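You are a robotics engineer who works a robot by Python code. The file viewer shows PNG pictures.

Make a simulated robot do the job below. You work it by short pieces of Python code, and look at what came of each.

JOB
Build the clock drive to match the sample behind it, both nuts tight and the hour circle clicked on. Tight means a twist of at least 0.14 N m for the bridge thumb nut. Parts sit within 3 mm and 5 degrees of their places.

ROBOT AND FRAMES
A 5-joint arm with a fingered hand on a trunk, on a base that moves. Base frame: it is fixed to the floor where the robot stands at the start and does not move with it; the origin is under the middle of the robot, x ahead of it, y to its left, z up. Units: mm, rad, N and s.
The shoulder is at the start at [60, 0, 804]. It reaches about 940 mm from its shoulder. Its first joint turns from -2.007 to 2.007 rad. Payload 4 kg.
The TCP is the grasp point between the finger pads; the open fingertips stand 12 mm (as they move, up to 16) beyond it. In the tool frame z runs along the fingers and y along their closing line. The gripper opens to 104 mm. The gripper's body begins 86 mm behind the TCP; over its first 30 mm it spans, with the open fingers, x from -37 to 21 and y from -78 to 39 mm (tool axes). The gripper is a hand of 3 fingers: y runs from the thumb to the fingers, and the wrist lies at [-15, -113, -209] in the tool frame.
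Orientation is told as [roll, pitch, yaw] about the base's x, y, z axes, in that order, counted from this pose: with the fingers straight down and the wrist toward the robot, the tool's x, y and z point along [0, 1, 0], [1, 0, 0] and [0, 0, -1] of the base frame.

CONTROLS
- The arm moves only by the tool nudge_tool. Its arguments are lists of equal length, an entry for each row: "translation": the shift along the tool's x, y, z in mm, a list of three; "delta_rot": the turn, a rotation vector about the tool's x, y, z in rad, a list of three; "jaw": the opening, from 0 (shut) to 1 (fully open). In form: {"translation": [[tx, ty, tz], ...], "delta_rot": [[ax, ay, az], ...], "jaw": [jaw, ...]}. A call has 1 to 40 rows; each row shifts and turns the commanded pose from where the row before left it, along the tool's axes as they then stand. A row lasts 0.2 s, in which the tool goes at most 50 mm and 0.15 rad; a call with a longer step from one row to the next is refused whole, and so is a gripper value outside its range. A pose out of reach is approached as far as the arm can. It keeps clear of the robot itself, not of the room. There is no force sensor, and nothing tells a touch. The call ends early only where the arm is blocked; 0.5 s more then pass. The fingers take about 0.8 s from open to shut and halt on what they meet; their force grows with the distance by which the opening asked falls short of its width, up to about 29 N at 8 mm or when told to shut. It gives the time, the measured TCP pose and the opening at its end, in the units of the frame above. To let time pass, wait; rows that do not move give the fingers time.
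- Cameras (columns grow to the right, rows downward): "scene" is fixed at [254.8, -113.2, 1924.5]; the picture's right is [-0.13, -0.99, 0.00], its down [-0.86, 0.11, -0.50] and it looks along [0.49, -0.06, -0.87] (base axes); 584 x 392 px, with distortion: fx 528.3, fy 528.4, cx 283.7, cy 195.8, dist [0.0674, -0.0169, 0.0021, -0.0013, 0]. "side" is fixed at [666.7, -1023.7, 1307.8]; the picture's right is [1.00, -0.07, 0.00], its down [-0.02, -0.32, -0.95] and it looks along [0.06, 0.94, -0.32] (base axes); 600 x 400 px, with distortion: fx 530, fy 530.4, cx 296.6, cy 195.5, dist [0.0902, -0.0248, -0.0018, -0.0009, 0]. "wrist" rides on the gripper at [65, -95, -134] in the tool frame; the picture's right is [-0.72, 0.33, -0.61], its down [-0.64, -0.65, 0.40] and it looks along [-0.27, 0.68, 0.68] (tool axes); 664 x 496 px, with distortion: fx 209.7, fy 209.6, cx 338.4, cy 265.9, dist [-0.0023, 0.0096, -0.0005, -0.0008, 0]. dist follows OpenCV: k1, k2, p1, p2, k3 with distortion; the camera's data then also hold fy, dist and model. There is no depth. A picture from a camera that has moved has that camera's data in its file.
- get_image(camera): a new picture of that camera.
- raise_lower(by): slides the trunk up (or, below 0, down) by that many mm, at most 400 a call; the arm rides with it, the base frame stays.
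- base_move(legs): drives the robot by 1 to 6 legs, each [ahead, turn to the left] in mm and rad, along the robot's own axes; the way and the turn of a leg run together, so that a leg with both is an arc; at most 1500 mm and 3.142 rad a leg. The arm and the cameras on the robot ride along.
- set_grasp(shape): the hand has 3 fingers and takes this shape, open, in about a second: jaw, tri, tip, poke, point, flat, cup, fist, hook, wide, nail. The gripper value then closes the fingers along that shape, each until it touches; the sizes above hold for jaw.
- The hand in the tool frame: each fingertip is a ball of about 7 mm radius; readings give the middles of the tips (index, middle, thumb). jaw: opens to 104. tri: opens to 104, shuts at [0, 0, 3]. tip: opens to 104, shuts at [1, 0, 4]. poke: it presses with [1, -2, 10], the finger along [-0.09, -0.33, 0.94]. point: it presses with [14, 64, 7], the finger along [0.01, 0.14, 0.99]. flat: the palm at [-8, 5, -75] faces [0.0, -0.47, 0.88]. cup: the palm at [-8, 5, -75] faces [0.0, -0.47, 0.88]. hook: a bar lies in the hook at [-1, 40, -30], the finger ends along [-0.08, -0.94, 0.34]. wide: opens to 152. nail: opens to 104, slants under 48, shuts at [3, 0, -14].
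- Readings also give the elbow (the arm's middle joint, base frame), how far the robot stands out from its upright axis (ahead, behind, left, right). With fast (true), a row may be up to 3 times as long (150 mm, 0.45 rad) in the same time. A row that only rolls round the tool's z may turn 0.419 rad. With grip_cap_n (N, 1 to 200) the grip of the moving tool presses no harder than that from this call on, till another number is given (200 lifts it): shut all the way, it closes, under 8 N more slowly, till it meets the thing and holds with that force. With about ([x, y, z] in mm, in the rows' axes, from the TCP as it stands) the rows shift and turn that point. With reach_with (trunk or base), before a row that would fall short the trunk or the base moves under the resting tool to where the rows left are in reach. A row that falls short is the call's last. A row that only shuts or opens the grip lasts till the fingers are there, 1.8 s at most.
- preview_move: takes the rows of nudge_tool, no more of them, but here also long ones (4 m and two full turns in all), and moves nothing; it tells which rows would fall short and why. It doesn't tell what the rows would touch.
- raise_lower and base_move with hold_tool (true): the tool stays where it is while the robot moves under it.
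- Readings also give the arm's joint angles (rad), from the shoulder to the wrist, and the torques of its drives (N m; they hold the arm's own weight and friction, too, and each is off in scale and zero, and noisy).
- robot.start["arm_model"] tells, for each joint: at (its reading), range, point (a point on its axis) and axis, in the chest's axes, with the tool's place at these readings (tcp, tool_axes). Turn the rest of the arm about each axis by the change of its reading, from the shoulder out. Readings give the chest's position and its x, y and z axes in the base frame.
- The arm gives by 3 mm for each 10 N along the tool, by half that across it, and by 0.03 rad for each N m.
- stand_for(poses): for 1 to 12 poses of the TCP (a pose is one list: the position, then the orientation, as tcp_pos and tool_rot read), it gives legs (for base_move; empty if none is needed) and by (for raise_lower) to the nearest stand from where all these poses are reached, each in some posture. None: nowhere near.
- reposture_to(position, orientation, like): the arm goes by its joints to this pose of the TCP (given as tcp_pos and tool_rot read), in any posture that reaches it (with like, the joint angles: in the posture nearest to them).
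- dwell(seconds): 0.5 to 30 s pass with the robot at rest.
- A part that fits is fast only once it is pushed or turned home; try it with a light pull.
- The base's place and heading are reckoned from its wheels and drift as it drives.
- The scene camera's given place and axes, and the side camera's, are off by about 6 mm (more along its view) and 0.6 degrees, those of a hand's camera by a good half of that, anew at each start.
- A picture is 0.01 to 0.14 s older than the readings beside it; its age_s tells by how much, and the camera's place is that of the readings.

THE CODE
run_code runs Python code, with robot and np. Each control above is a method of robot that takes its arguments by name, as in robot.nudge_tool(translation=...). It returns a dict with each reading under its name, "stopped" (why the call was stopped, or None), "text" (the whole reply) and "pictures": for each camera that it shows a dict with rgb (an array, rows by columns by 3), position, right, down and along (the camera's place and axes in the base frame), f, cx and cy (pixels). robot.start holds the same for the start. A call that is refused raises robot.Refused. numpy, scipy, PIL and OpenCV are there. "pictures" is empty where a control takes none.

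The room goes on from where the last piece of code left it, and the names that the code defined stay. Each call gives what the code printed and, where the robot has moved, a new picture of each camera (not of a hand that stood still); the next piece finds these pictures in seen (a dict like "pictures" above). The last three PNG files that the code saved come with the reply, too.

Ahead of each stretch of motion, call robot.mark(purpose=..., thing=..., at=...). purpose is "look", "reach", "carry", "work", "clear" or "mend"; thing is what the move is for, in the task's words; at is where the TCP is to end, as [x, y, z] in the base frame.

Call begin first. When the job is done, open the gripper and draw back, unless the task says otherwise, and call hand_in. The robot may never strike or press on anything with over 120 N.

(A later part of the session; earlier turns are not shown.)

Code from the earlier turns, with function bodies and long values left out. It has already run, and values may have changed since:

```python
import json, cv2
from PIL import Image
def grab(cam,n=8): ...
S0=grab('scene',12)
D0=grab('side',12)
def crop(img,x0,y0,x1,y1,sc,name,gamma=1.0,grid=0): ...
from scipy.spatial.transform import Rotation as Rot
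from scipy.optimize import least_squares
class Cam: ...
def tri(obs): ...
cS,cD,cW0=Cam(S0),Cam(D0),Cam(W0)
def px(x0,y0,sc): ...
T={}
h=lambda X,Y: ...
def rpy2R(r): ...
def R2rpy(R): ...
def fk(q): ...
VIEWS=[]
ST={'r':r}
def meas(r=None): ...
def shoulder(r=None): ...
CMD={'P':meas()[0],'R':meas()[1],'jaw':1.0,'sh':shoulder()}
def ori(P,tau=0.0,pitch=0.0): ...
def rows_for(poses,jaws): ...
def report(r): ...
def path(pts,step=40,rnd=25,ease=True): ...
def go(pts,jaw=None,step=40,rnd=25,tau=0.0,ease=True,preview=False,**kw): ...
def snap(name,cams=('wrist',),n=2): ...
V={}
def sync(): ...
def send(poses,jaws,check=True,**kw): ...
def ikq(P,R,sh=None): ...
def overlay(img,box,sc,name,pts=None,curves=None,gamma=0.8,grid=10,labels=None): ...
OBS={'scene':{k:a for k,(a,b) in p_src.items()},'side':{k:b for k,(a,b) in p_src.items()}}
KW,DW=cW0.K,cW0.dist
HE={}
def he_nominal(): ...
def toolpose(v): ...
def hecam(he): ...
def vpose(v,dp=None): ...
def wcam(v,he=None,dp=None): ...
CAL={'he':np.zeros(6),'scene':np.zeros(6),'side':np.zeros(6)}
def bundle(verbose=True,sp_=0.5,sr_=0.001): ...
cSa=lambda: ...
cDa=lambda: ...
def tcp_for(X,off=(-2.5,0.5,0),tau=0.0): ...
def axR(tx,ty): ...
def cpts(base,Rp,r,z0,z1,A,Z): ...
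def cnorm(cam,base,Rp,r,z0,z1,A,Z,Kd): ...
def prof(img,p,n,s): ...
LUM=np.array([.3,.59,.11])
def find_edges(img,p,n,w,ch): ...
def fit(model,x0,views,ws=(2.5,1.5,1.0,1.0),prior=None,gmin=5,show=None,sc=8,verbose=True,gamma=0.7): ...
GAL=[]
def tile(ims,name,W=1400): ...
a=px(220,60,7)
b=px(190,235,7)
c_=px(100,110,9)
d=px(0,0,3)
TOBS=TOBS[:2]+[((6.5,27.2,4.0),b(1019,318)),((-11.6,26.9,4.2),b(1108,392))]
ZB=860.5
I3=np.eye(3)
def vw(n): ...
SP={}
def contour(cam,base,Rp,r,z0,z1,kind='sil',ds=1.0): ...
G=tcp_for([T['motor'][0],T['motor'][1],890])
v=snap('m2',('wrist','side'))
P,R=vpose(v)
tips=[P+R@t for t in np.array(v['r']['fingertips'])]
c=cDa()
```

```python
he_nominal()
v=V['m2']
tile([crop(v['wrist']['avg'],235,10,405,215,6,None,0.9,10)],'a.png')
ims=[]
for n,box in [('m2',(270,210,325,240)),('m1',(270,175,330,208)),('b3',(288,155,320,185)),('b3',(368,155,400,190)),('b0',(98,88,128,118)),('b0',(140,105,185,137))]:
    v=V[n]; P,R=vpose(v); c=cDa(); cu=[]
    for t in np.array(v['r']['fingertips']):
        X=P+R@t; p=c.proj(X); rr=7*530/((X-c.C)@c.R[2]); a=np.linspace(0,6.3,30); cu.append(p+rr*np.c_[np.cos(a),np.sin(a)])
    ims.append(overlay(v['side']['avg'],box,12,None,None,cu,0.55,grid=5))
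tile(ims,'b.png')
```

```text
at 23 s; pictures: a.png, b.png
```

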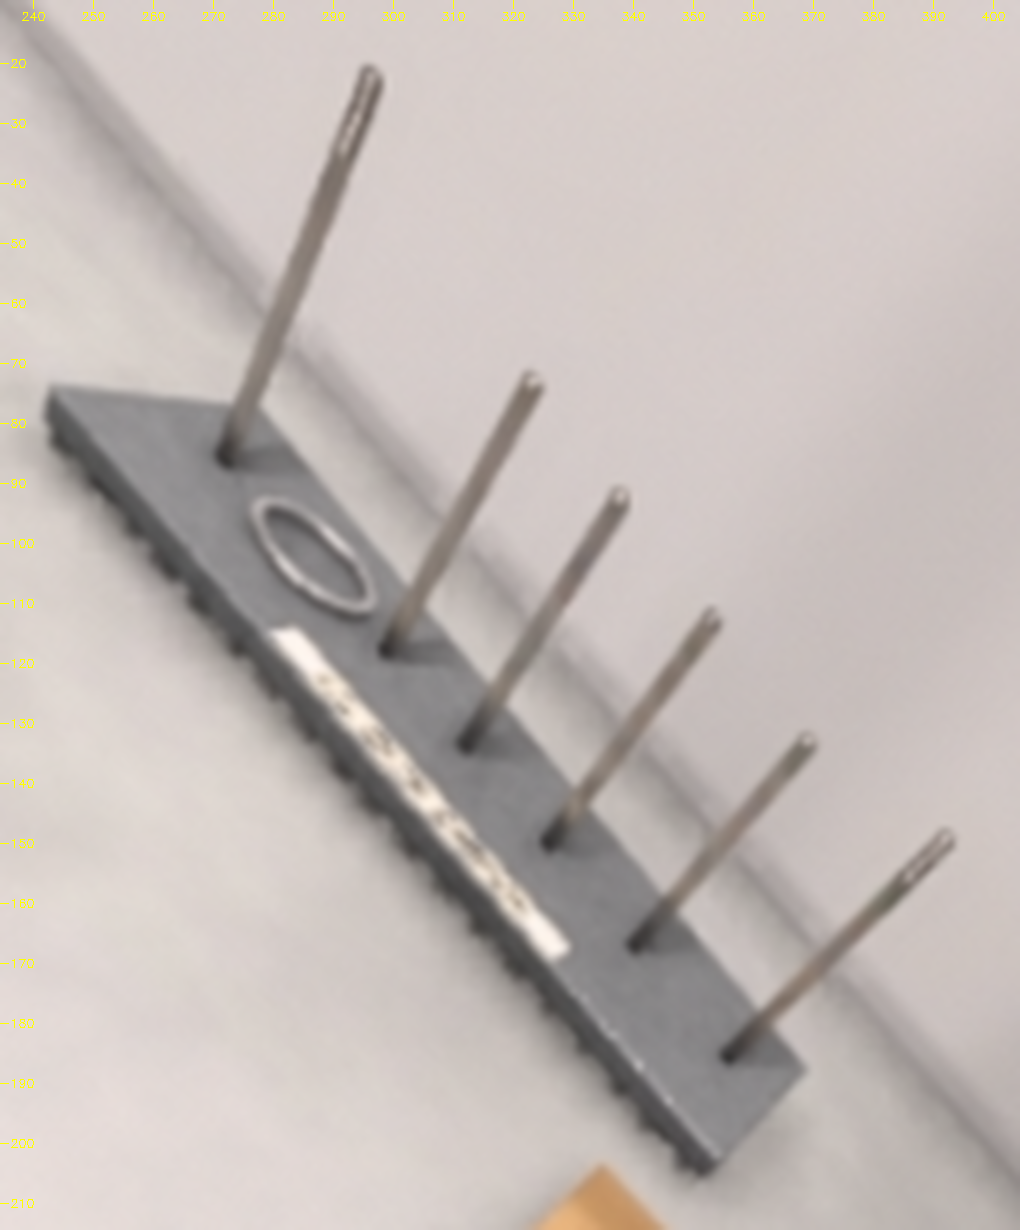

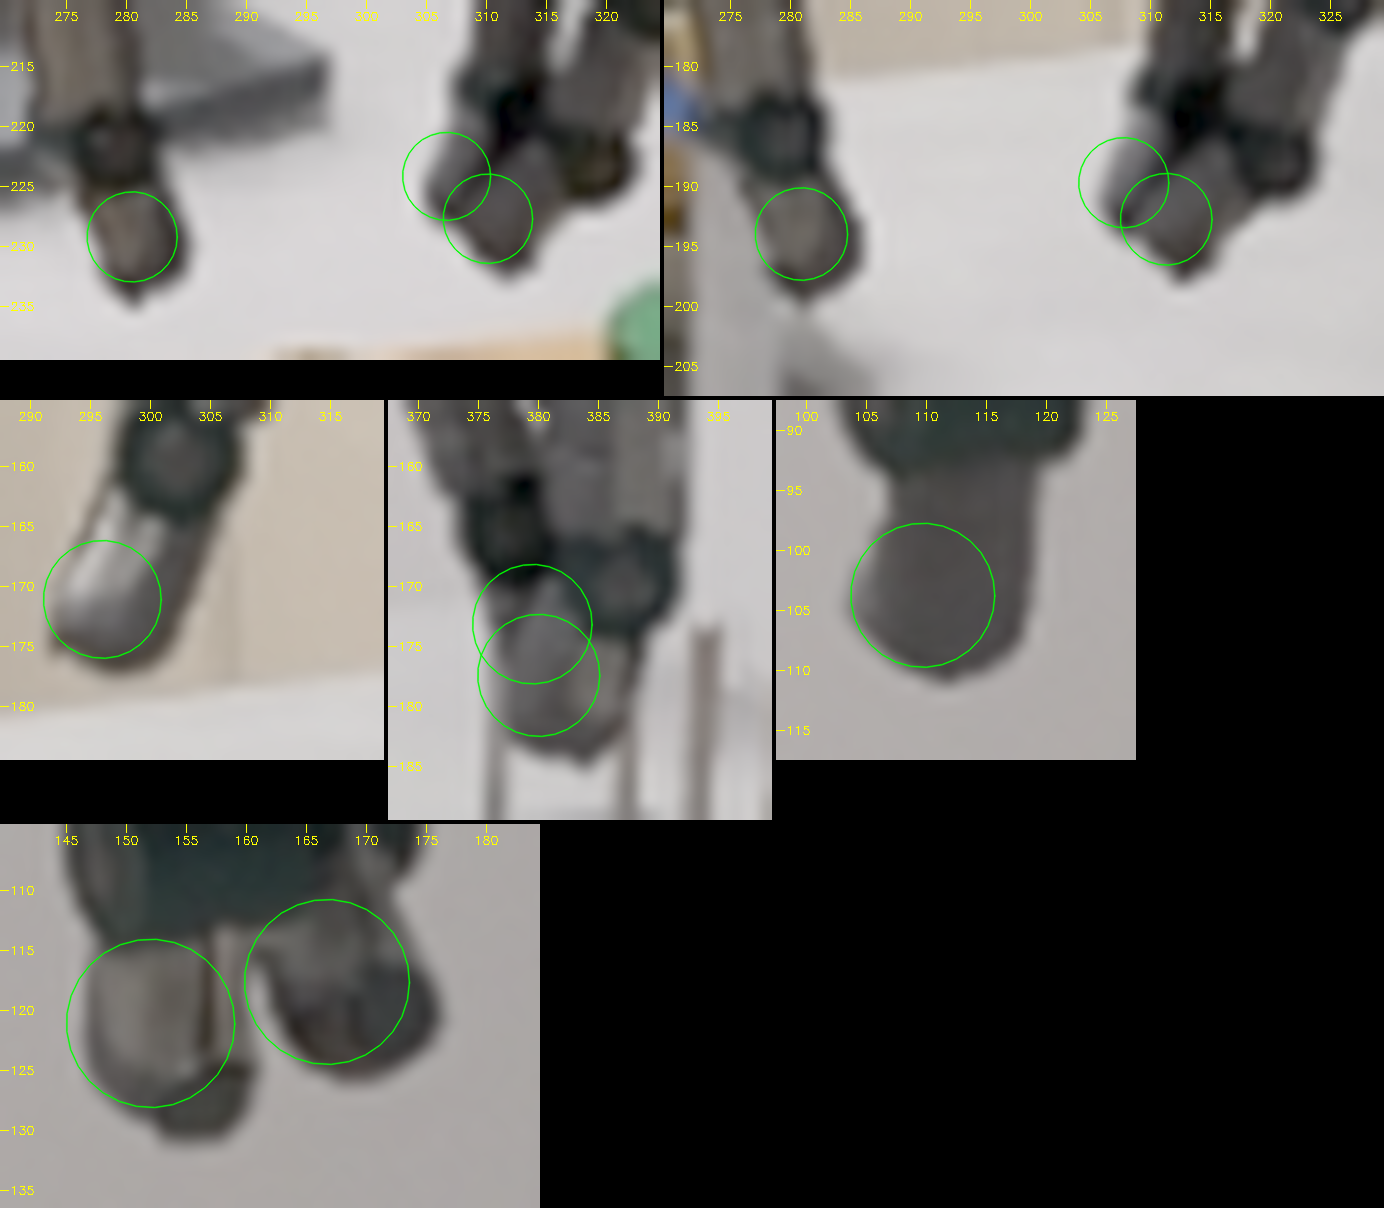

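```python
a=px(235,10,6); b=px(200,230,6); d=px(0,0,3)
OBS['m2']={'p0t':a(372,73),'p1t':a(531,379),'p2t':a(619,494),'p3t':a(712,614),'p4t':a(807,739),'p5t':a(946,835),
'p0b':a(227,459),'p1b':a(389,650),'p2b':a(467,745),'p3b':a(551,842),'p4b':a(637,944),'p5b':a(731,1055),'ring':a(313,556),'plFL':a(50,385),'plBR':a(806,1069),'bBL':a(603,1162),
'green':b(831,137),'motor':b(684,509),'spA_top':b(267,783),'spB_top':b(766,884),'snR':d(415,128)}
SOBS=[]
for n,i,du in [('m2',2,(1.0,0.6)),('m2',0,(1.4,0.6)),('m1',2,(1.2,0.7)),('m1',0,(1.5,0.6)),('b3',2,(1.3,1.1)),('b3',1,(1.6,1.2)),('b0',2,(2.1,1.1)),('b0',1,(1.8,1.6)),('b0',0,(2.1,1.5))]:
    v=V[n]; P,R=vpose(v); t=np.array(v['r']['fingertips'][i]); SOBS.append((n,t,cDa().proj(P+R@t)+du))
def bundle(verbose=True,sp_=0.45,sr_=0.001):
    vs=[k for k in OBS if k not in('scene','side')]
    ks=[k for k in T if sum(k in o for o in OBS.values())>=2]
    x0=np.r_[CAL['he'],CAL['scene'],CAL['side'],np.concatenate([V[n].get('dp',np.zeros(6)) for n in vs]),np.concatenate([T[k] for k in ks])]
    idx={k:i for i,k in enumerate(ks)}; o=18+6*len(vs)
    data={n:([idx[k] for k in OBS[n] if k in idx],np.array([OBS[n][k] for k in OBS[n] if k in idx])) for n in OBS}
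    TP={n:toolpose(V[n]) for n in set(vs)|{s_[0] for s_ in SOBS}}
    def pose(n,x):
        P,R=TP[n]
        if n in vs:
            dp=x[18+6*vs.index(n):24+6*vs.index(n)]; return P+dp[:3],Rot.from_rotvec(dp[3:]).as_matrix()@R
        return P,R
    def res(x,parts=False):
        X=x[o:].reshape(-1,3); out={}; hc=hecam(x[:6]); cd=cD.adj(x[12:18])
        for n,(ii,uv) in data.items():
            if n=='scene': c=cS.adj(x[6:12])
            elif n=='side': c=cd
            else: P,R=pose(n,x); c=Cam(C=P+R@hc.C,R=hc.R@R.T,K=KW,dist=DW)
            out[n]=(c.proj(X[ii])-uv)
        out['tips']=np.array([hc.proj(a)-b for a,b in TOBS])
        out['stips']=np.array([cd.proj(pose(n,x)[0]+pose(n,x)[1]@t)-uv for n,t,uv in SOBS])
        if parts: return out
        pr=[x[:3]/3,x[3:6]/0.006,x[6:9]/20,x[9:12]/0.02,x[12:15]/20,x[15:18]/0.02,(x[18:o].reshape(-1,6)/np.r_[[sp_]*3,[sr_]*3]).ravel()]
        return np.concatenate([e.ravel()/(0.4 if 'tips' in n else 0.2) for n,e in out.items()]+pr)
    s=least_squares(res,x0,x_scale='jac',loss='soft_l1',f_scale=1.5)
    x=s.x; CAL['he'],CAL['scene'],CAL['side']=x[:6],x[6:12],x[12:18]
    for i,n in enumerate(vs): V[n]['dp']=x[18+6*i:24+6*i]
    for k in ks: T[k]=x[o+3*idx[k]:o+3*idx[k]+3]
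    if verbose:
        sd=np.sqrt(np.diag(np.linalg.inv(s.jac.T@s.jac))); print('he sd',sd[:3],np.degrees(sd[3:6]))
        for n in CAL: print(n,CAL[n][:3],np.degrees(CAL[n][3:]))
        for n,e in res(x,True).items():
            print(n,'rms',np.sqrt((e**2).mean()).round(2),(V[n]['dp'][:3],np.degrees(V[n]['dp'][3:])) if n in vs else '', [(ks[data[n][0][i]],e[i].round(1).tolist()) for i in range(len(e)) if np.abs(e[i]).max()>0.6] if 'tips' not in n else e.round(1).tolist())
    return s
s=bundle()
for k in ['bFL','bFR','bBL','motor','ring','p0t','p1t','p2t','p3t','p4t','p5t','p0b','p1b','p2b','p3b','p4b','p5b','snR']: print(k,T[k])
def lin(img): return ((img/255.)**2.2*255).astype(np.float32)
GAL.clear()
for f_ in (lambda i:i,lin):
  for k,vs in [('A',['scene','side','m1','m2']),('B',['scene','side','b3','m1','m2']),('C',['scene','b1','b3','m1']),('D',['scene','side','b1','b3']),('E',['scene','side','b1']),('F',['scene','side','b1','b3','m1'])]:
    print(k,end=' ')
    x,_=fit(lambda x,i:[(np.r_[x[:2],0],I3,x[4],x[2],x[3],'sil',LUM)],SP[k],[(vw(n)[0],f_(vw(n)[1])) for n in vs],gmin=2)
    SP[k]=x; print('   len',x[3]-x[2])
```

```text
he sd [0.4  0.48 0.37] [0.09 0.07 0.1 ]
he [ 0.32 -5.42 -3.83] [-0.14 -0.12 -0.26]
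scene [ 8.33 -7.25 -1.49] [ 0.19 -0.11 -0.71]
side [10.74 -4.43 -3.64] [-0.26  0.26 -0.31]
scene rms 0.21  [('bBL', [-0.1, -0.7]), ('spA_top', [0.1, 0.7])]
side rms 0.14  []
b1 rms 0.13 (array([-0.67, -0.28,  0.06]), array([-0.  ,  0.02, -0.01])) []
b3 rms 0.15 (array([-0.19,  0.14,  0.21]), array([-0.03, -0.04,  0.08])) []
m1 rms 0.16 (array([ 0.03,  0.43, -0.01]), array([-0.01,  0.01, -0.04])) [('plFL', [0.2, -0.7])]
m2 rms 0.2 (array([ 0.16, -0.33,  0.01]), array([ 0.03,  0.03, -0.01])) []
tips rms 0.51  [[0.8, -0.1], [-0.0, -0.4], [-0.5, -1.0], [-0.0, 0.4]]
stips rms 0.2  [[0.1, 0.3], [-0.2, 0.3], [-0.1, -0.0], [-0.4, 0.1], [0.0, 0.0], [-0.1, 0.1], [-0.4, -0.0], [0.1, -0.1], [-0.2, -0.0]]
bFL [628.46 -76.73 866.09]
bFR [ 719.47 -484.75  865.5 ]
bBL [921.36 -11.98 866.79]
motor [ 741.28 -111.66  891.7 ]
ring [974.24 182.67 873.89]
p0t [967.7  215.67 961.64]
p1t [979.01 152.76 949.24]
p2t [985.2  120.52 949.15]
p3t [992.05  85.28 948.79]
p4t [998.2   46.13 949.26]
p5t [1006.71    2.79  961.57]
p0b [968.64 215.82 872.07]
p1b [979.64 152.28 872.95]
p2b [985.69 119.93 872.58]
p3b [992.04  84.6  872.78]
p4b [998.98  46.15 872.38]
p5b [1006.9     2.93  872.6 ]
snR [710.9   79.2  962.35]
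A fit [669.251, -97.91, 868.832, 903.344, 6.861] sd [0.061, 0.043, 0.275, 0.245, 0.038] n 214 med 0.12
   len 34.512235618155614
B fit [712.453, -158.269, 868.583, 893.184, 6.791] sd [0.065, 0.068, 0.2, 0.197, 0.052] n 221 med 0.13
   len 24.60144010474403
C fit [707.767, -273.625, 868.489, 913.364, 6.681] sd [0.05, 0.076, 0.245, 0.203, 0.041] n 183 med 0.1
   len 44.87460335465221
D fit [727.052, -361.397, 868.627, 903.883, 6.488] sd [0.07, 0.095, 0.216, 0.266, 0.065] n 169 med 0.1
   len 35.25594970546797
E fit [772.207, -430.986, 868.645, 891.745, 6.634] sd [0.088, 0.151, 0.256, 0.307, 0.082] n 109 med 0.1
   len 23.100545621543233
F fit [863.625, -412.626, 868.545, 883.133, 6.713] sd [0.087, 0.113, 0.191, 0.221, 0.083] n 151 med 0.11
   len 14.587952728290816
A fit [669.229, -97.917, 868.207, 903.775, 6.981] sd [0.057, 0.041, 0.252, 0.241, 0.037] n 220 med 0.11
   len 35.568116870492304
B fit [712.461, -158.377, 868.019, 893.283, 7.071] sd [0.054, 0.064, 0.223, 0.236, 0.051] n 185 med 0.09
   len 25.263973841033362
C fit [707.829, -273.676, 867.931, 913.374, 6.994] sd [0.062, 0.074, 0.298, 0.227, 0.053] n 188 med 0.1
   len 45.442282255497844
D fit [727.104, -361.372, 868.152, 904.144, 6.894] sd [0.086, 0.096, 0.255, 0.291, 0.075] n 170 med 0.12
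   len 35.99174476037956
E fit [772.25, -430.903, 868.333, 893.074, 7.127] sd [0.081, 0.161, 0.278, 0.579, 0.078] n 109 med 0.08
   len 24.74057671314813
F fit [863.602, -412.629, 868.208, 883.488, 7.193] sd [0.093, 0.118, 0.249, 0.196, 0.083] n 156 med 0.1
   len 15.279420148051258
at 23 s; pictures: none, as the robot has not moved
```

```python
ZB=868.2
def linv(p):
    if 'lin' not in p: p['lin']=lin(p['avg'])
    return p['lin']
def vw(n,cam='wrist',mask=None):
    if n=='scene': return (cSa(),linv(S0),mask)
    if n=='side': return (cDa(),linv(D0),mask)
    if cam=='side': return (cDa(),linv(V[n]['side']),mask)
    if cam=='scene': return (cSa(),linv(V[n]['scene']),mask)
    return (wcam(V[n]),linv(V[n]['wrist']),mask)
_fit=fit
def fit(*a,**k):
    k.setdefault('gamma',0.38); k.setdefault('gmin',2); return _fit(*a,**k)
GAL.clear()
BY=np.array([0.5,0.2,-0.7])  # yellow outside positive
x,_=fit(lambda x,i:[(np.r_[x[:2],0],I3,x[2],ZB,x[3],'top',BY),(np.r_[x[:2],0],I3,x[4],x[3],x[5],'topfar',-BY)],[741.3,-111.7,16,880,10,892],[vw('m1'),vw('m2',mask=lambda p:p[:,1]<322),vw('b3'),vw('scene')],show=True,sc=9)
tile(GAL,'a.png'); MOT=x
```

```text
fit [738.668, -111.479, 17.438, 884.119, 8.761, 895.75] sd [0.224, 0.129, 0.128, 0.51, 0.393, 0.895] n 193 med 0.36
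at 23 s; pictures: a.png
```

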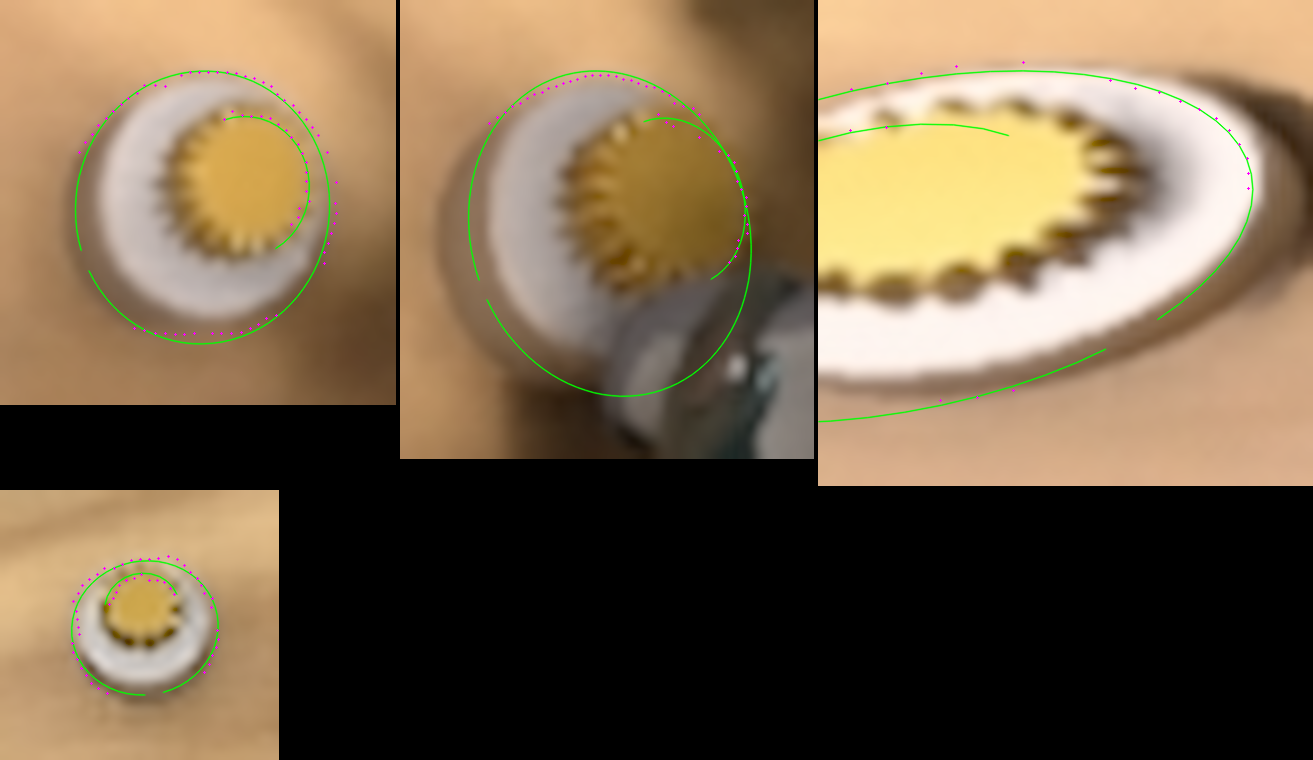

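```python
GAL.clear()
x,_=fit(lambda x,i:[(np.r_[x[:2],0],I3,x[2],ZB,x[3],'top',[0,0,-1])],[741.3,-111.7,16,880],[vw('m1'),vw('m2',mask=lambda p:(p[:,0]<305)&(p[:,1]<328)|(p[:,1]<302)),vw('b3'),vw('scene')],ws=(1.5,1,1),gmin=6,show=True,sc=9)
MOT=x
def draw(view,items,sc=9,gamma=0.38,pad=7,grid=0):
    cam,img=view[0],view[1]; cu=[]
    for m in items:
        for k in m[5].replace('sil','botnear+sideR+topfar+sideL').replace('sides','sideL+sideR').split('+'):
            A,Z,Kd=contour(cam,*m[:5],k,ds=0.4); cu.append(cam.proj(cpts(*m[:5],A,Z)))
    allp=np.vstack(cu); return overlay(img,(*(allp.min(0)-pad),*(allp.max(0)+pad+1)),sc,None,None,cu,gamma,grid=grid)
b0=np.r_[x[:2],0]
for n in ['m1','m2','side']: GAL.append(draw(vw(n),[(b0,I3,x[2],ZB,x[3],'sil'),(b0,I3,10,x[3],891.7,'top+botnear')]))
tile(GAL,'a.png')
```

```text
fit [741.698, -111.594, 15.409, 881.201] sd [0.086, 0.062, 0.057, 0.277] n 164 med 0.15
at 23 s; pictures: a.png
```

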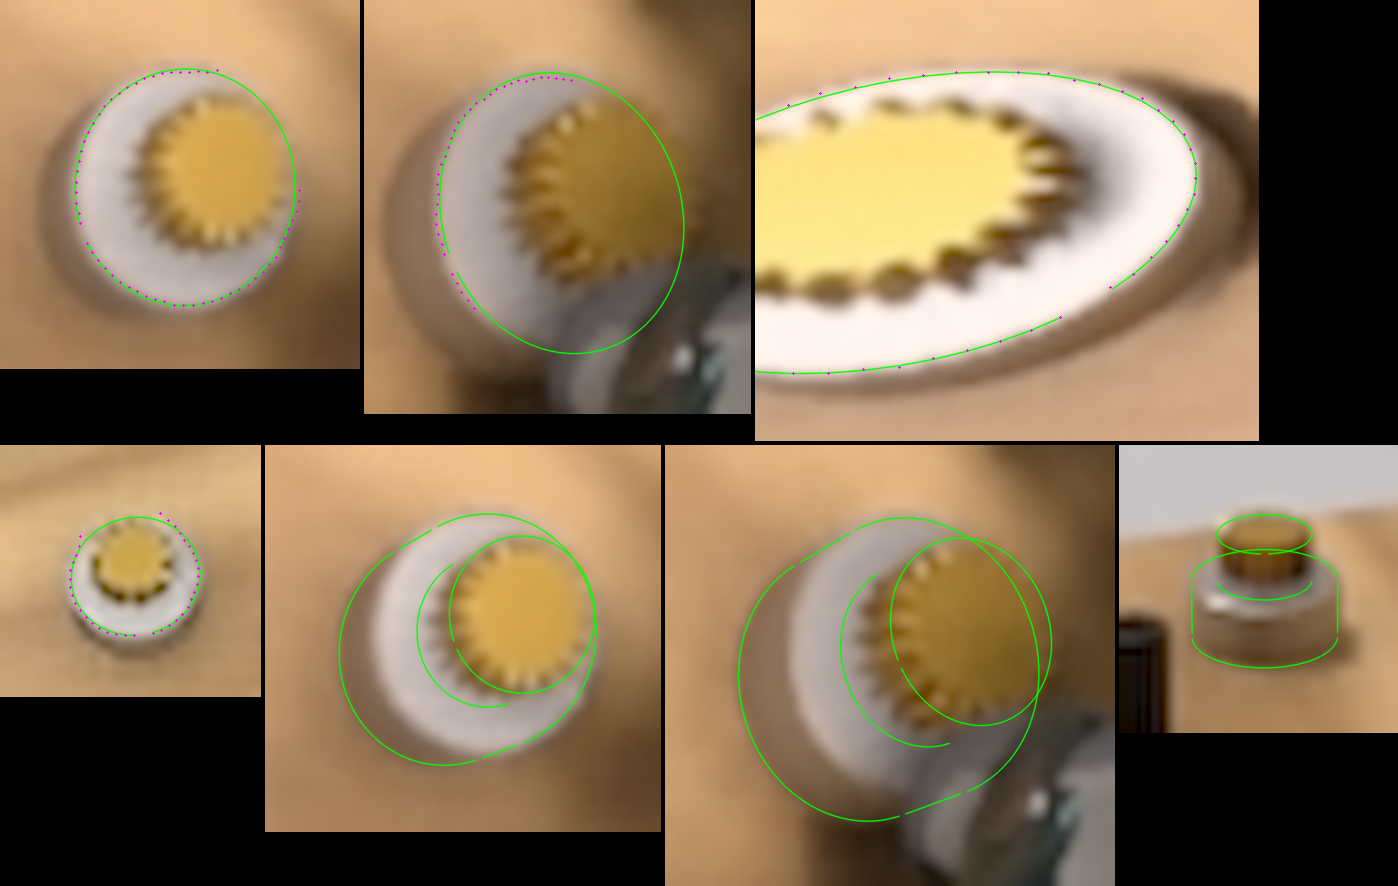

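```python
def grip(cap=10,j=0.0):
    r=send([(CMD['P'],CMD['R'])],[j],check=False,grip_cap_n=cap); print(r['fingertips']); return r
G=tcp_for([741.6,-111.6,892.4],(-2.5,0.75,0))
go([G+[0,0,12],G],step=12,jaw=0.33)
grip(9)
v=snap('m3',('wrist','side'))
b0=np.r_[741.6,-111.6,0]
tile([draw(vw('m3'),[(b0,I3,15.5,ZB,881.2,'sil'),(b0,I3,10,884,891.7,'top')],pad=20),draw(vw('m3','side'),[(b0,I3,15.5,ZB,881.2,'sil'),(b0,I3,10,884,891.7,'top')],pad=20)],'a.png')
```

```text
t 23.9 tcp [ 741.6 -111.   893.6] err [ 1.44 -1.58  1.2 ] rot err(deg) [-0.17  0.06  0.35] w 35.4 stop None
t 25.4 tcp [ 741.8 -110.9  894.1] err [ 1.64 -1.48  1.7 ] rot err(deg) [-0.29  0.06  0.35] w 14.4 stop None
[[6.2, 9.9, 4.9], [-11.5, 12.3, 3.8], [0.7, -17.0, 3.2]]
at 25 s; pictures: scene, wrist, side, a.png
```

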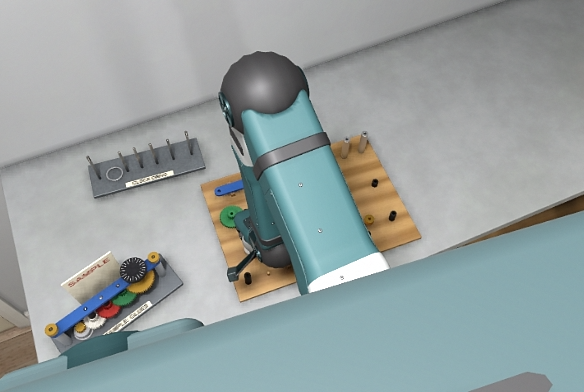

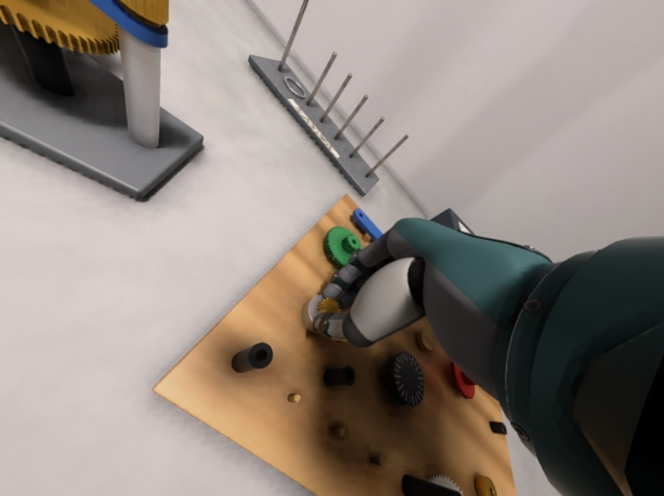

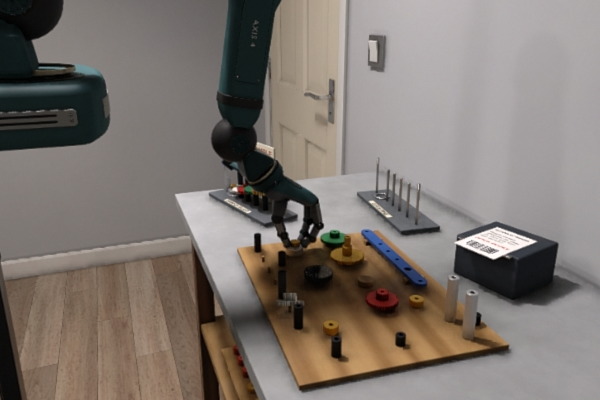

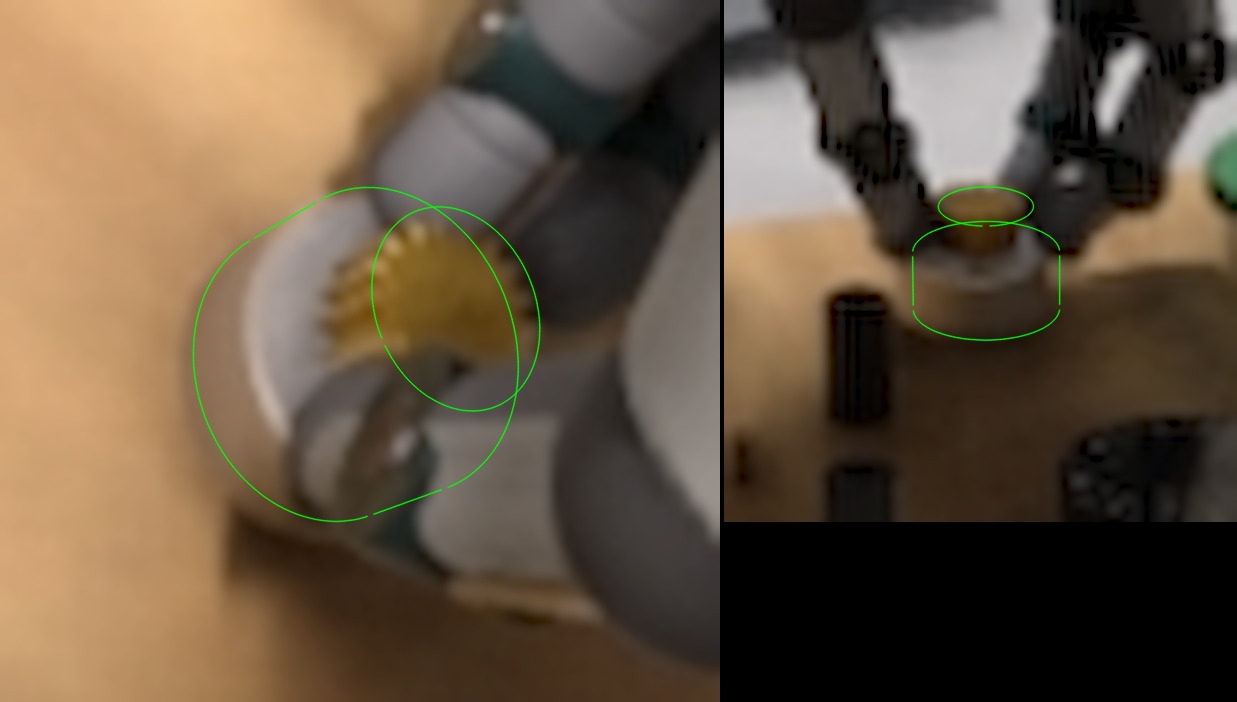

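```python
def circ3(r=None):
    t=np.array((r or ST['r'])['fingertips'])[:,:2]; A=2*(t[1:]-t[0]); b=(t[1:]**2).sum(1)-(t[0]**2).sum(); c=np.linalg.solve(A,b); return c,np.linalg.norm(t[0]-c)
def fkpose(r=None):
    r=r or ST['r']; p,R=fk(r['joint angles']); Rc=np.array(r['chest axes']).T; return np.array(r['chest position'])+Rc@p,Rc@R
print(circ3())
for v in VIEWS:
    c=Cam(v['wrist']); R2=(HE['R0'].T@c.R).T
    print(v['name'],'tcp',v['P'],'cam-tcp',c.C-v['R']@HE['C0']-v['P'],'fk-tcp',fkpose(v['r'])[0]-v['P'])
off=np.r_[circ3()[0],0]
G=tcp_for([T['ring'][0],T['ring'][1],899],off)
robot.mark(purpose='carry',thing='motor',at=G.round().tolist())
P=CMD['P']
go([P+[0,0,70],G+[-60,-45,110],G+[0,0,98]],step=36,rnd=45)
print(ST['r']['fingertips'],circ3())
v=snap('m4',('wrist','side'))
c=wcam(v)
overlay(v['wrist']['avg'],(170,190,420,420),5,'a.png',[c.proj(T[k]) for k in T if k[0]=='p' and k[1].isdigit() or k=='ring'],gamma=0.7)
crop(v['side']['avg'],350,110,450,230,8,'b.png',0.7,10)
```

```text
(array([-4.42, -1.94]), np.float64(15.904820443677512))
b0 tcp [ 547.7 -444.3 1202.3] cam-tcp [-0.72  0.16  0.35] fk-tcp [-1.14  0.73  0.25]
b1 tcp [ 551.8 -441.3 1201.2] cam-tcp [-0.95  0.18 -0.59] fk-tcp [-2.15 -0.9  -0.18]
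b2 tcp [ 787.6 -320.6 1089.4] cam-tcp [ 0.83  0.61 -0.65] fk-tcp [-0.59  0.65 -0.14]
b3 tcp [ 788.9 -319.9 1089.1] cam-tcp [ 0.23 -0.39  0.05] fk-tcp [ 0.06  0.24 -0.32]
m1 tcp [ 743.6 -112.5  992.1] cam-tcp [ 0.25  1.02 -0.32] fk-tcp [ 0.22  1.05 -0.13]
m2 tcp [ 742.  -110.   921.3] cam-tcp [-0.13 -0.32  1.15] fk-tcp [0.7  0.15 1.76]
m3 tcp [ 741.8 -110.9  894.1] cam-tcp [ 0.67  1.77 -0.19] fk-tcp [-0.12  1.11  0.76]
t 28.9 tcp [973.7 185.2 998.4] err [ 0.31 -2.22  1.4 ] rot err(deg) [0.11 0.12 0.43] w 10.7 stop None
[[6.2, 9.9, 4.9], [-10.5, 9.0, 2.7], [0.1, -14.7, 2.9]] (array([-1.57, -1.23]), np.float64(13.575197931538753))
at 29 s; pictures: scene, wrist, side, a.png, b.png
```

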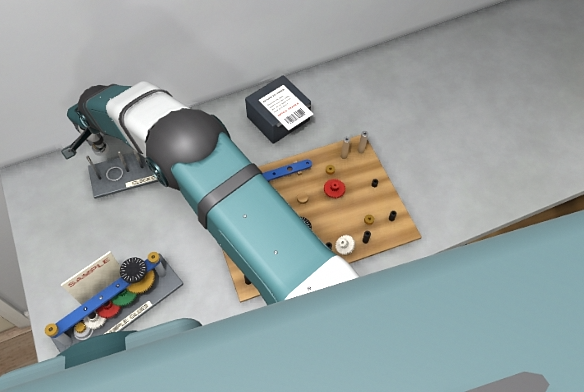

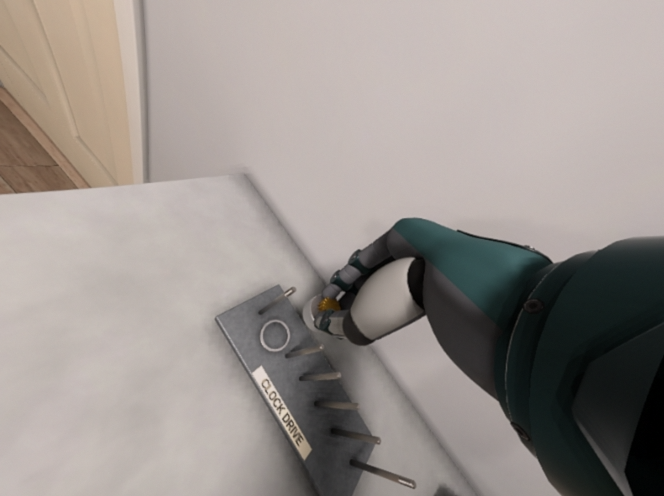

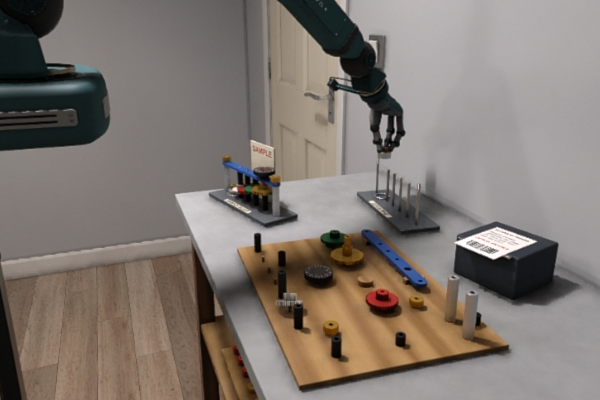

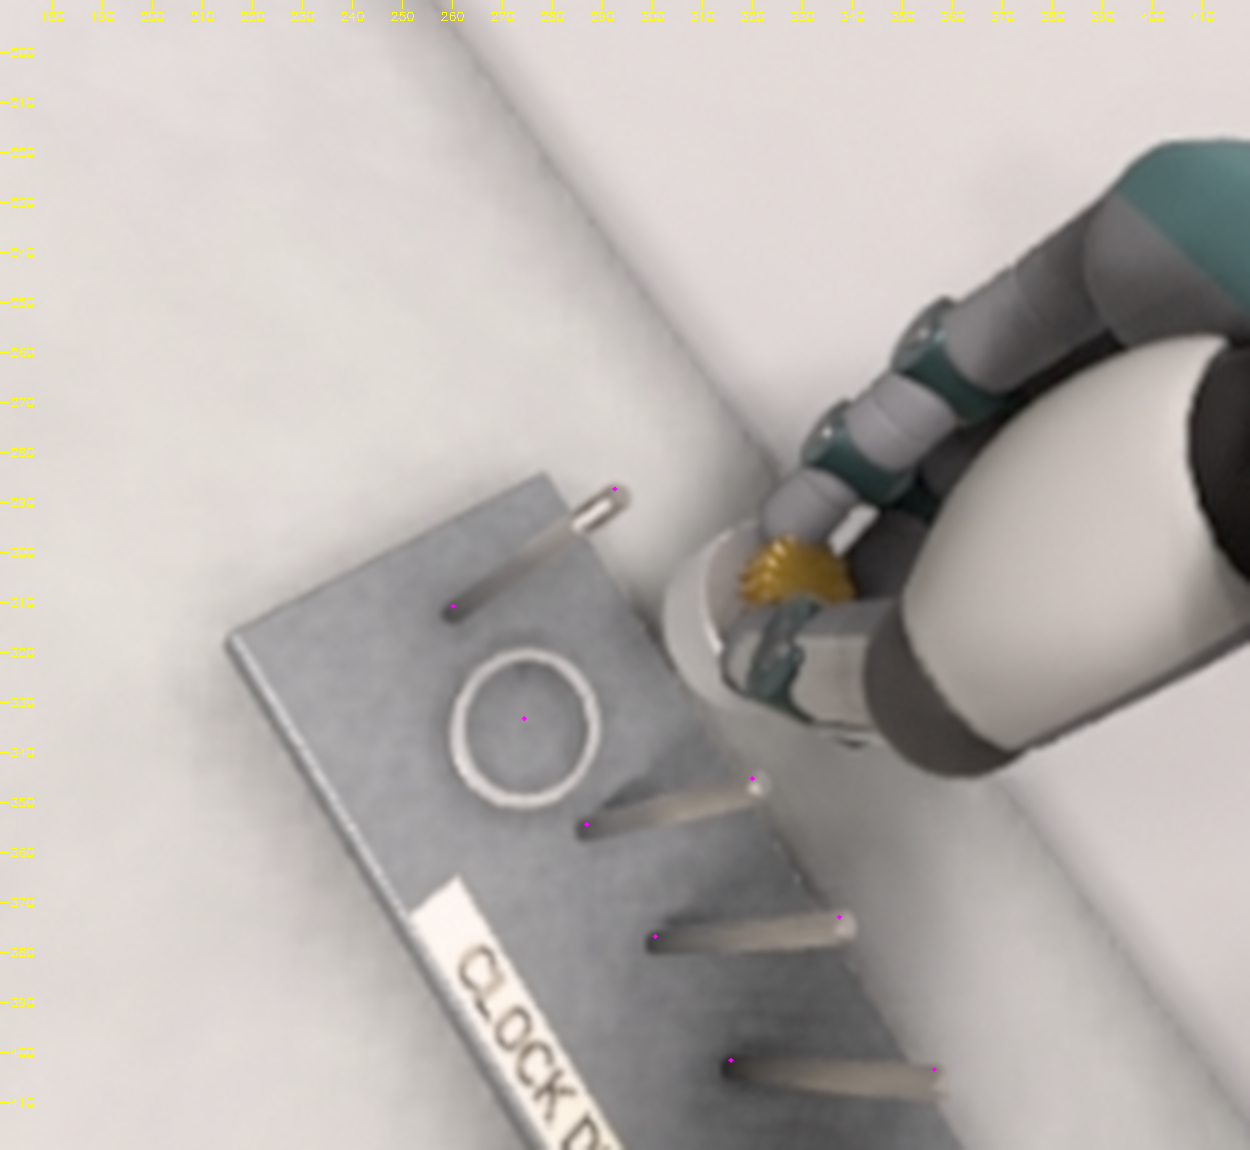

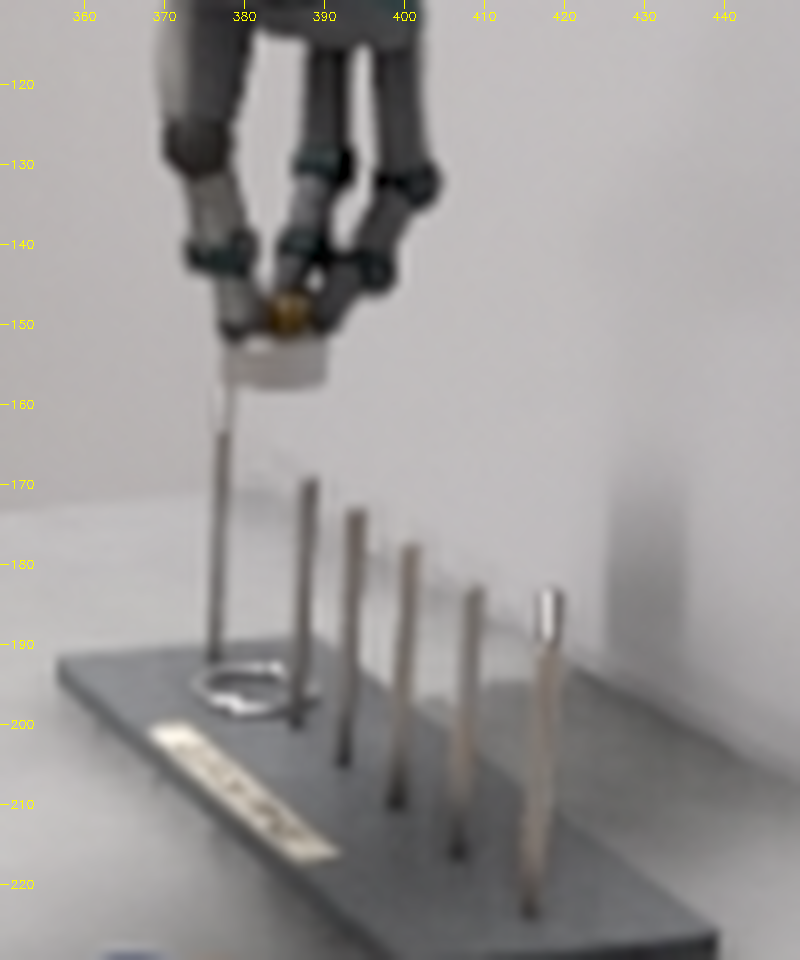

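```python
he_nominal()
def toolpose(v):
    if 'tp' in v: return v['tp']
    c=Cam(v['wrist']); R2=(HE['R0'].T@c.R).T; P3,R3=fkpose(v['r'])
    R=v['R']@Rot.from_rotvec((Rot.from_matrix(v['R'].T@R2).as_rotvec())/2).as_matrix()
    return (v['P']+c.C-R@HE['C0']+0.7*P3)/2.7,R
for v in VIEWS: print(v['name'],np.degrees(Rot.from_matrix(v['R'].T@fkpose(v['r'])[1]).as_rotvec()),fkpose(v['r'])[0]-v['P'])
v=V['m4']
crop(v['wrist']['avg'],205,270,425,496,6,'a.png',0.8,10)
```

```text
b0 [-0.04  0.01  0.11] [-1.14  0.73  0.25]
b1 [0.07 0.07 0.18] [-2.15 -0.9  -0.18]
b2 [-0.    0.01 -0.05] [-0.59  0.65 -0.14]
b3 [ 0.01  0.05 -0.06] [ 0.06  0.24 -0.32]
m1 [ 0.07 -0.07  0.11] [ 0.22  1.05 -0.13]
m2 [ 0.02 -0.05  0.06] [0.7  0.15 1.76]
m3 [ 0.07  0.01 -0.11] [-0.12  1.11  0.76]
m4 [-0.11 -0.01 -0.12] [0.75 0.76 0.06]
at 29 s; pictures: a.png
```

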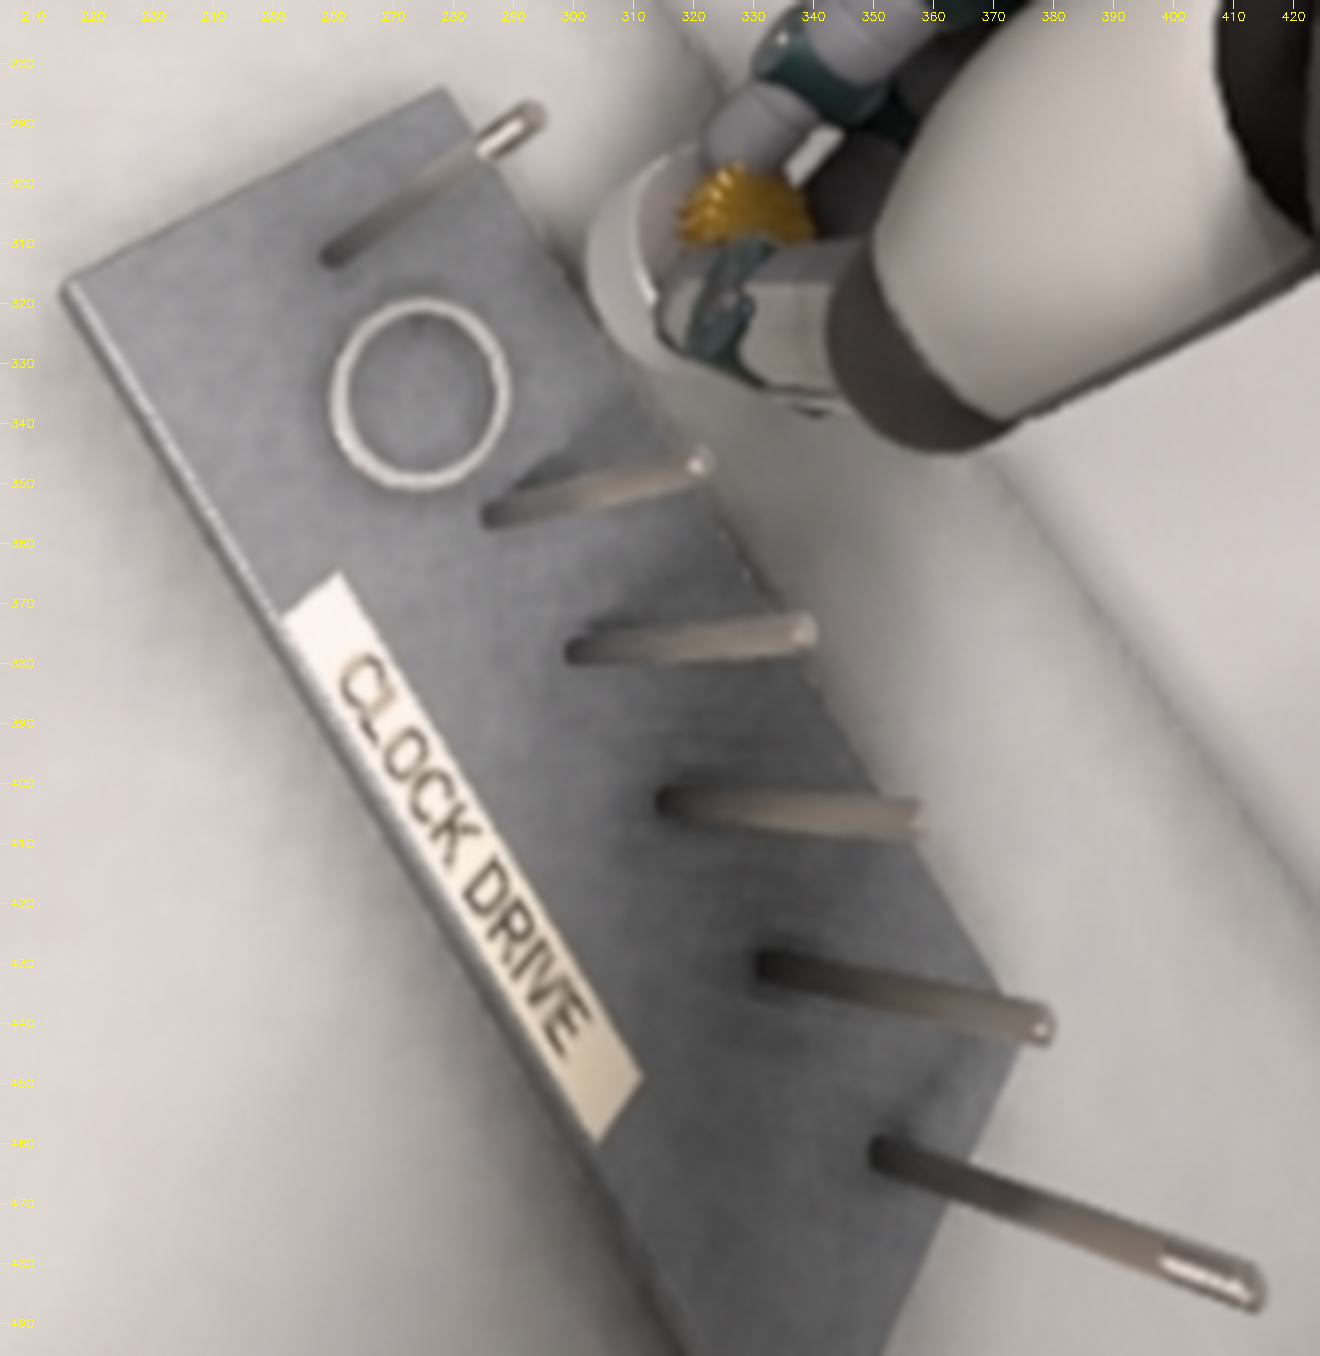

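```python
a=px(205,270,6)
OBS['m4']={'p0t':a(531,117),'p1t':a(699,462),'p2t':a(802,631),'p4t':a(1042,1026),'p5t':a(1251,1289),
'p0b':a(332,255),'p1b':a(494,516),'p2b':a(578,651),'p3b':a(668,801),'p4b':a(767,966),'p5b':a(881,1154),'ring':a(420,394),'plFL':a(68,283)}
s=bundle()
for k in ['ring','p0t','p1t','p2t','p3t','p4t','p5t','p0b','p1b','p2b','p3b','p4b','p5b','plFL','plFR','plBR']: print(k,T[k])
c=wcam(V['m4']); zP=872.6
lab=[c.atz(a(*p),zP) for p in [(280,622),(339,569),(644,1077),(598,1144)]]; cor=[c.atz(a(*p),zP) for p in [(68,283),(442,87)]]
B=np.array([T['p%d%s'%(i,e)] for i in range(6) for e in 'tb'])[:,:2]
u=np.linalg.svd(B-B.mean(0))[2][0]; u*=np.sign(-u[1]); th=np.arctan2(u[0],-u[1]); print('heading',np.degrees(th))
o=(T['p0t']+T['p0b'])[:2]/2; w=np.array([np.cos(th),np.sin(th)])
for nm,X in [('lab',l) for l in lab]+[('cor',l) for l in cor]+[(k,T[k]) for k in ['ring','p0t','p1t','p2t','p3t','p4t','p5t','p0b','p1b','p2b','p3b','p4b','p5b','plFR','plBR']]: print(nm,np.round([(X[:2]-o)@u,(X[:2]-o)@w],1),end='; ')
```

```text
he sd [0.34 0.39 0.34] [0.07 0.06 0.07]
he [ 0.38 -5.34 -3.91] [-0.11 -0.13 -0.16]
scene [ 9.52 -6.06 -2.23] [ 0.15 -0.08 -0.81]
side [ 9.67 -3.5  -3.89] [-0.26  0.29 -0.38]
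scene rms 0.2  [('bBL', [-0.1, -0.7]), ('spA_top', [0.1, 0.8])]
side rms 0.15  []
b1 rms 0.12 (array([-0.47,  0.02,  0.03]), array([ 0.02,  0.01, -0.  ])) []
b3 rms 0.15 (array([-0.41, -0.06,  0.29]), array([-0.03, -0.03,  0.08])) []
m1 rms 0.16 (array([0.03, 0.07, 0.09]), array([-0.01,  0.01, -0.06])) [('plFL', [0.3, -0.7])]
m2 rms 0.22 (array([-0.04, -0.66, -0.06]), array([ 0.04,  0.04, -0.02])) []
m4 rms 0.12 (array([ 0.11,  0.41, -0.07]), array([-0.  , -0.03,  0.01])) []
tips rms 0.53  [[0.7, -0.2], [-0.1, -0.5], [-0.5, -1.0], [-0.0, 0.3]]
stips rms 0.22  [[0.2, 0.3], [-0.2, 0.3], [-0.1, 0.0], [-0.3, 0.1], [0.0, 0.0], [-0.0, 0.1], [-0.6, -0.0], [0.1, -0.1], [-0.2, -0.0]]
ring [973.61 181.   874.57]
p0t [967.73 214.43 961.83]
p1t [979.39 151.82 949.43]
p2t [985.18 119.38 949.45]
p3t [991.83  84.25 949.  ]
p4t [998.09  45.22 949.45]
p5t [1006.13    1.84  961.73]
p0b [968.3  214.65 872.32]
p1b [979.54 151.4  873.07]
p2b [985.62 118.97 872.8 ]
p3b [991.7   83.61 873.05]
p4b [998.51  45.04 872.8 ]
p5b [1006.3     1.87  873.09]
plFL [921.14 227.54 869.81]
plFR [967.18 -27.03 869.79]
plBR [1053.    -11.27  870.67]
heading 10.15431554081552
lab [ 53.1 -43.5]; lab [ 52.3 -30.4]; lab [163.6 -30.5]; lab [163.5 -42.7]; cor [-20.5 -44.5]; cor [-21.4  42.7]; ring [34.  -0.4]; p0t [ 0.1 -0.3]; p1t [63.7  0.1]; p2t [96.7  0.1]; p3t [132.5   0.5]; p4t [172.   -0.3]; p5t [216.1   0. ]; p0b [-0.1  0.3]; p1b [64.2  0.2]; p2b [97.2  0.5]; p3b [133.1   0.2]; p4b [172.2   0.1]; p5b [216.1   0.2]; plFR [237.6 -43.4]; plBR [237.3  43.8];
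at 29 s; pictures: none, as the robot has not moved
```

```python
from matplotlib.path import Path as MPath
```

```text
Traceback (most recent call last):
  File "code28", line 2, in <module>
    from matplotlib.path import Path as MPath
ModuleNotFoundError: No module named 'matplotlib'
at 29 s; pictures: none, as the robot has not moved
```

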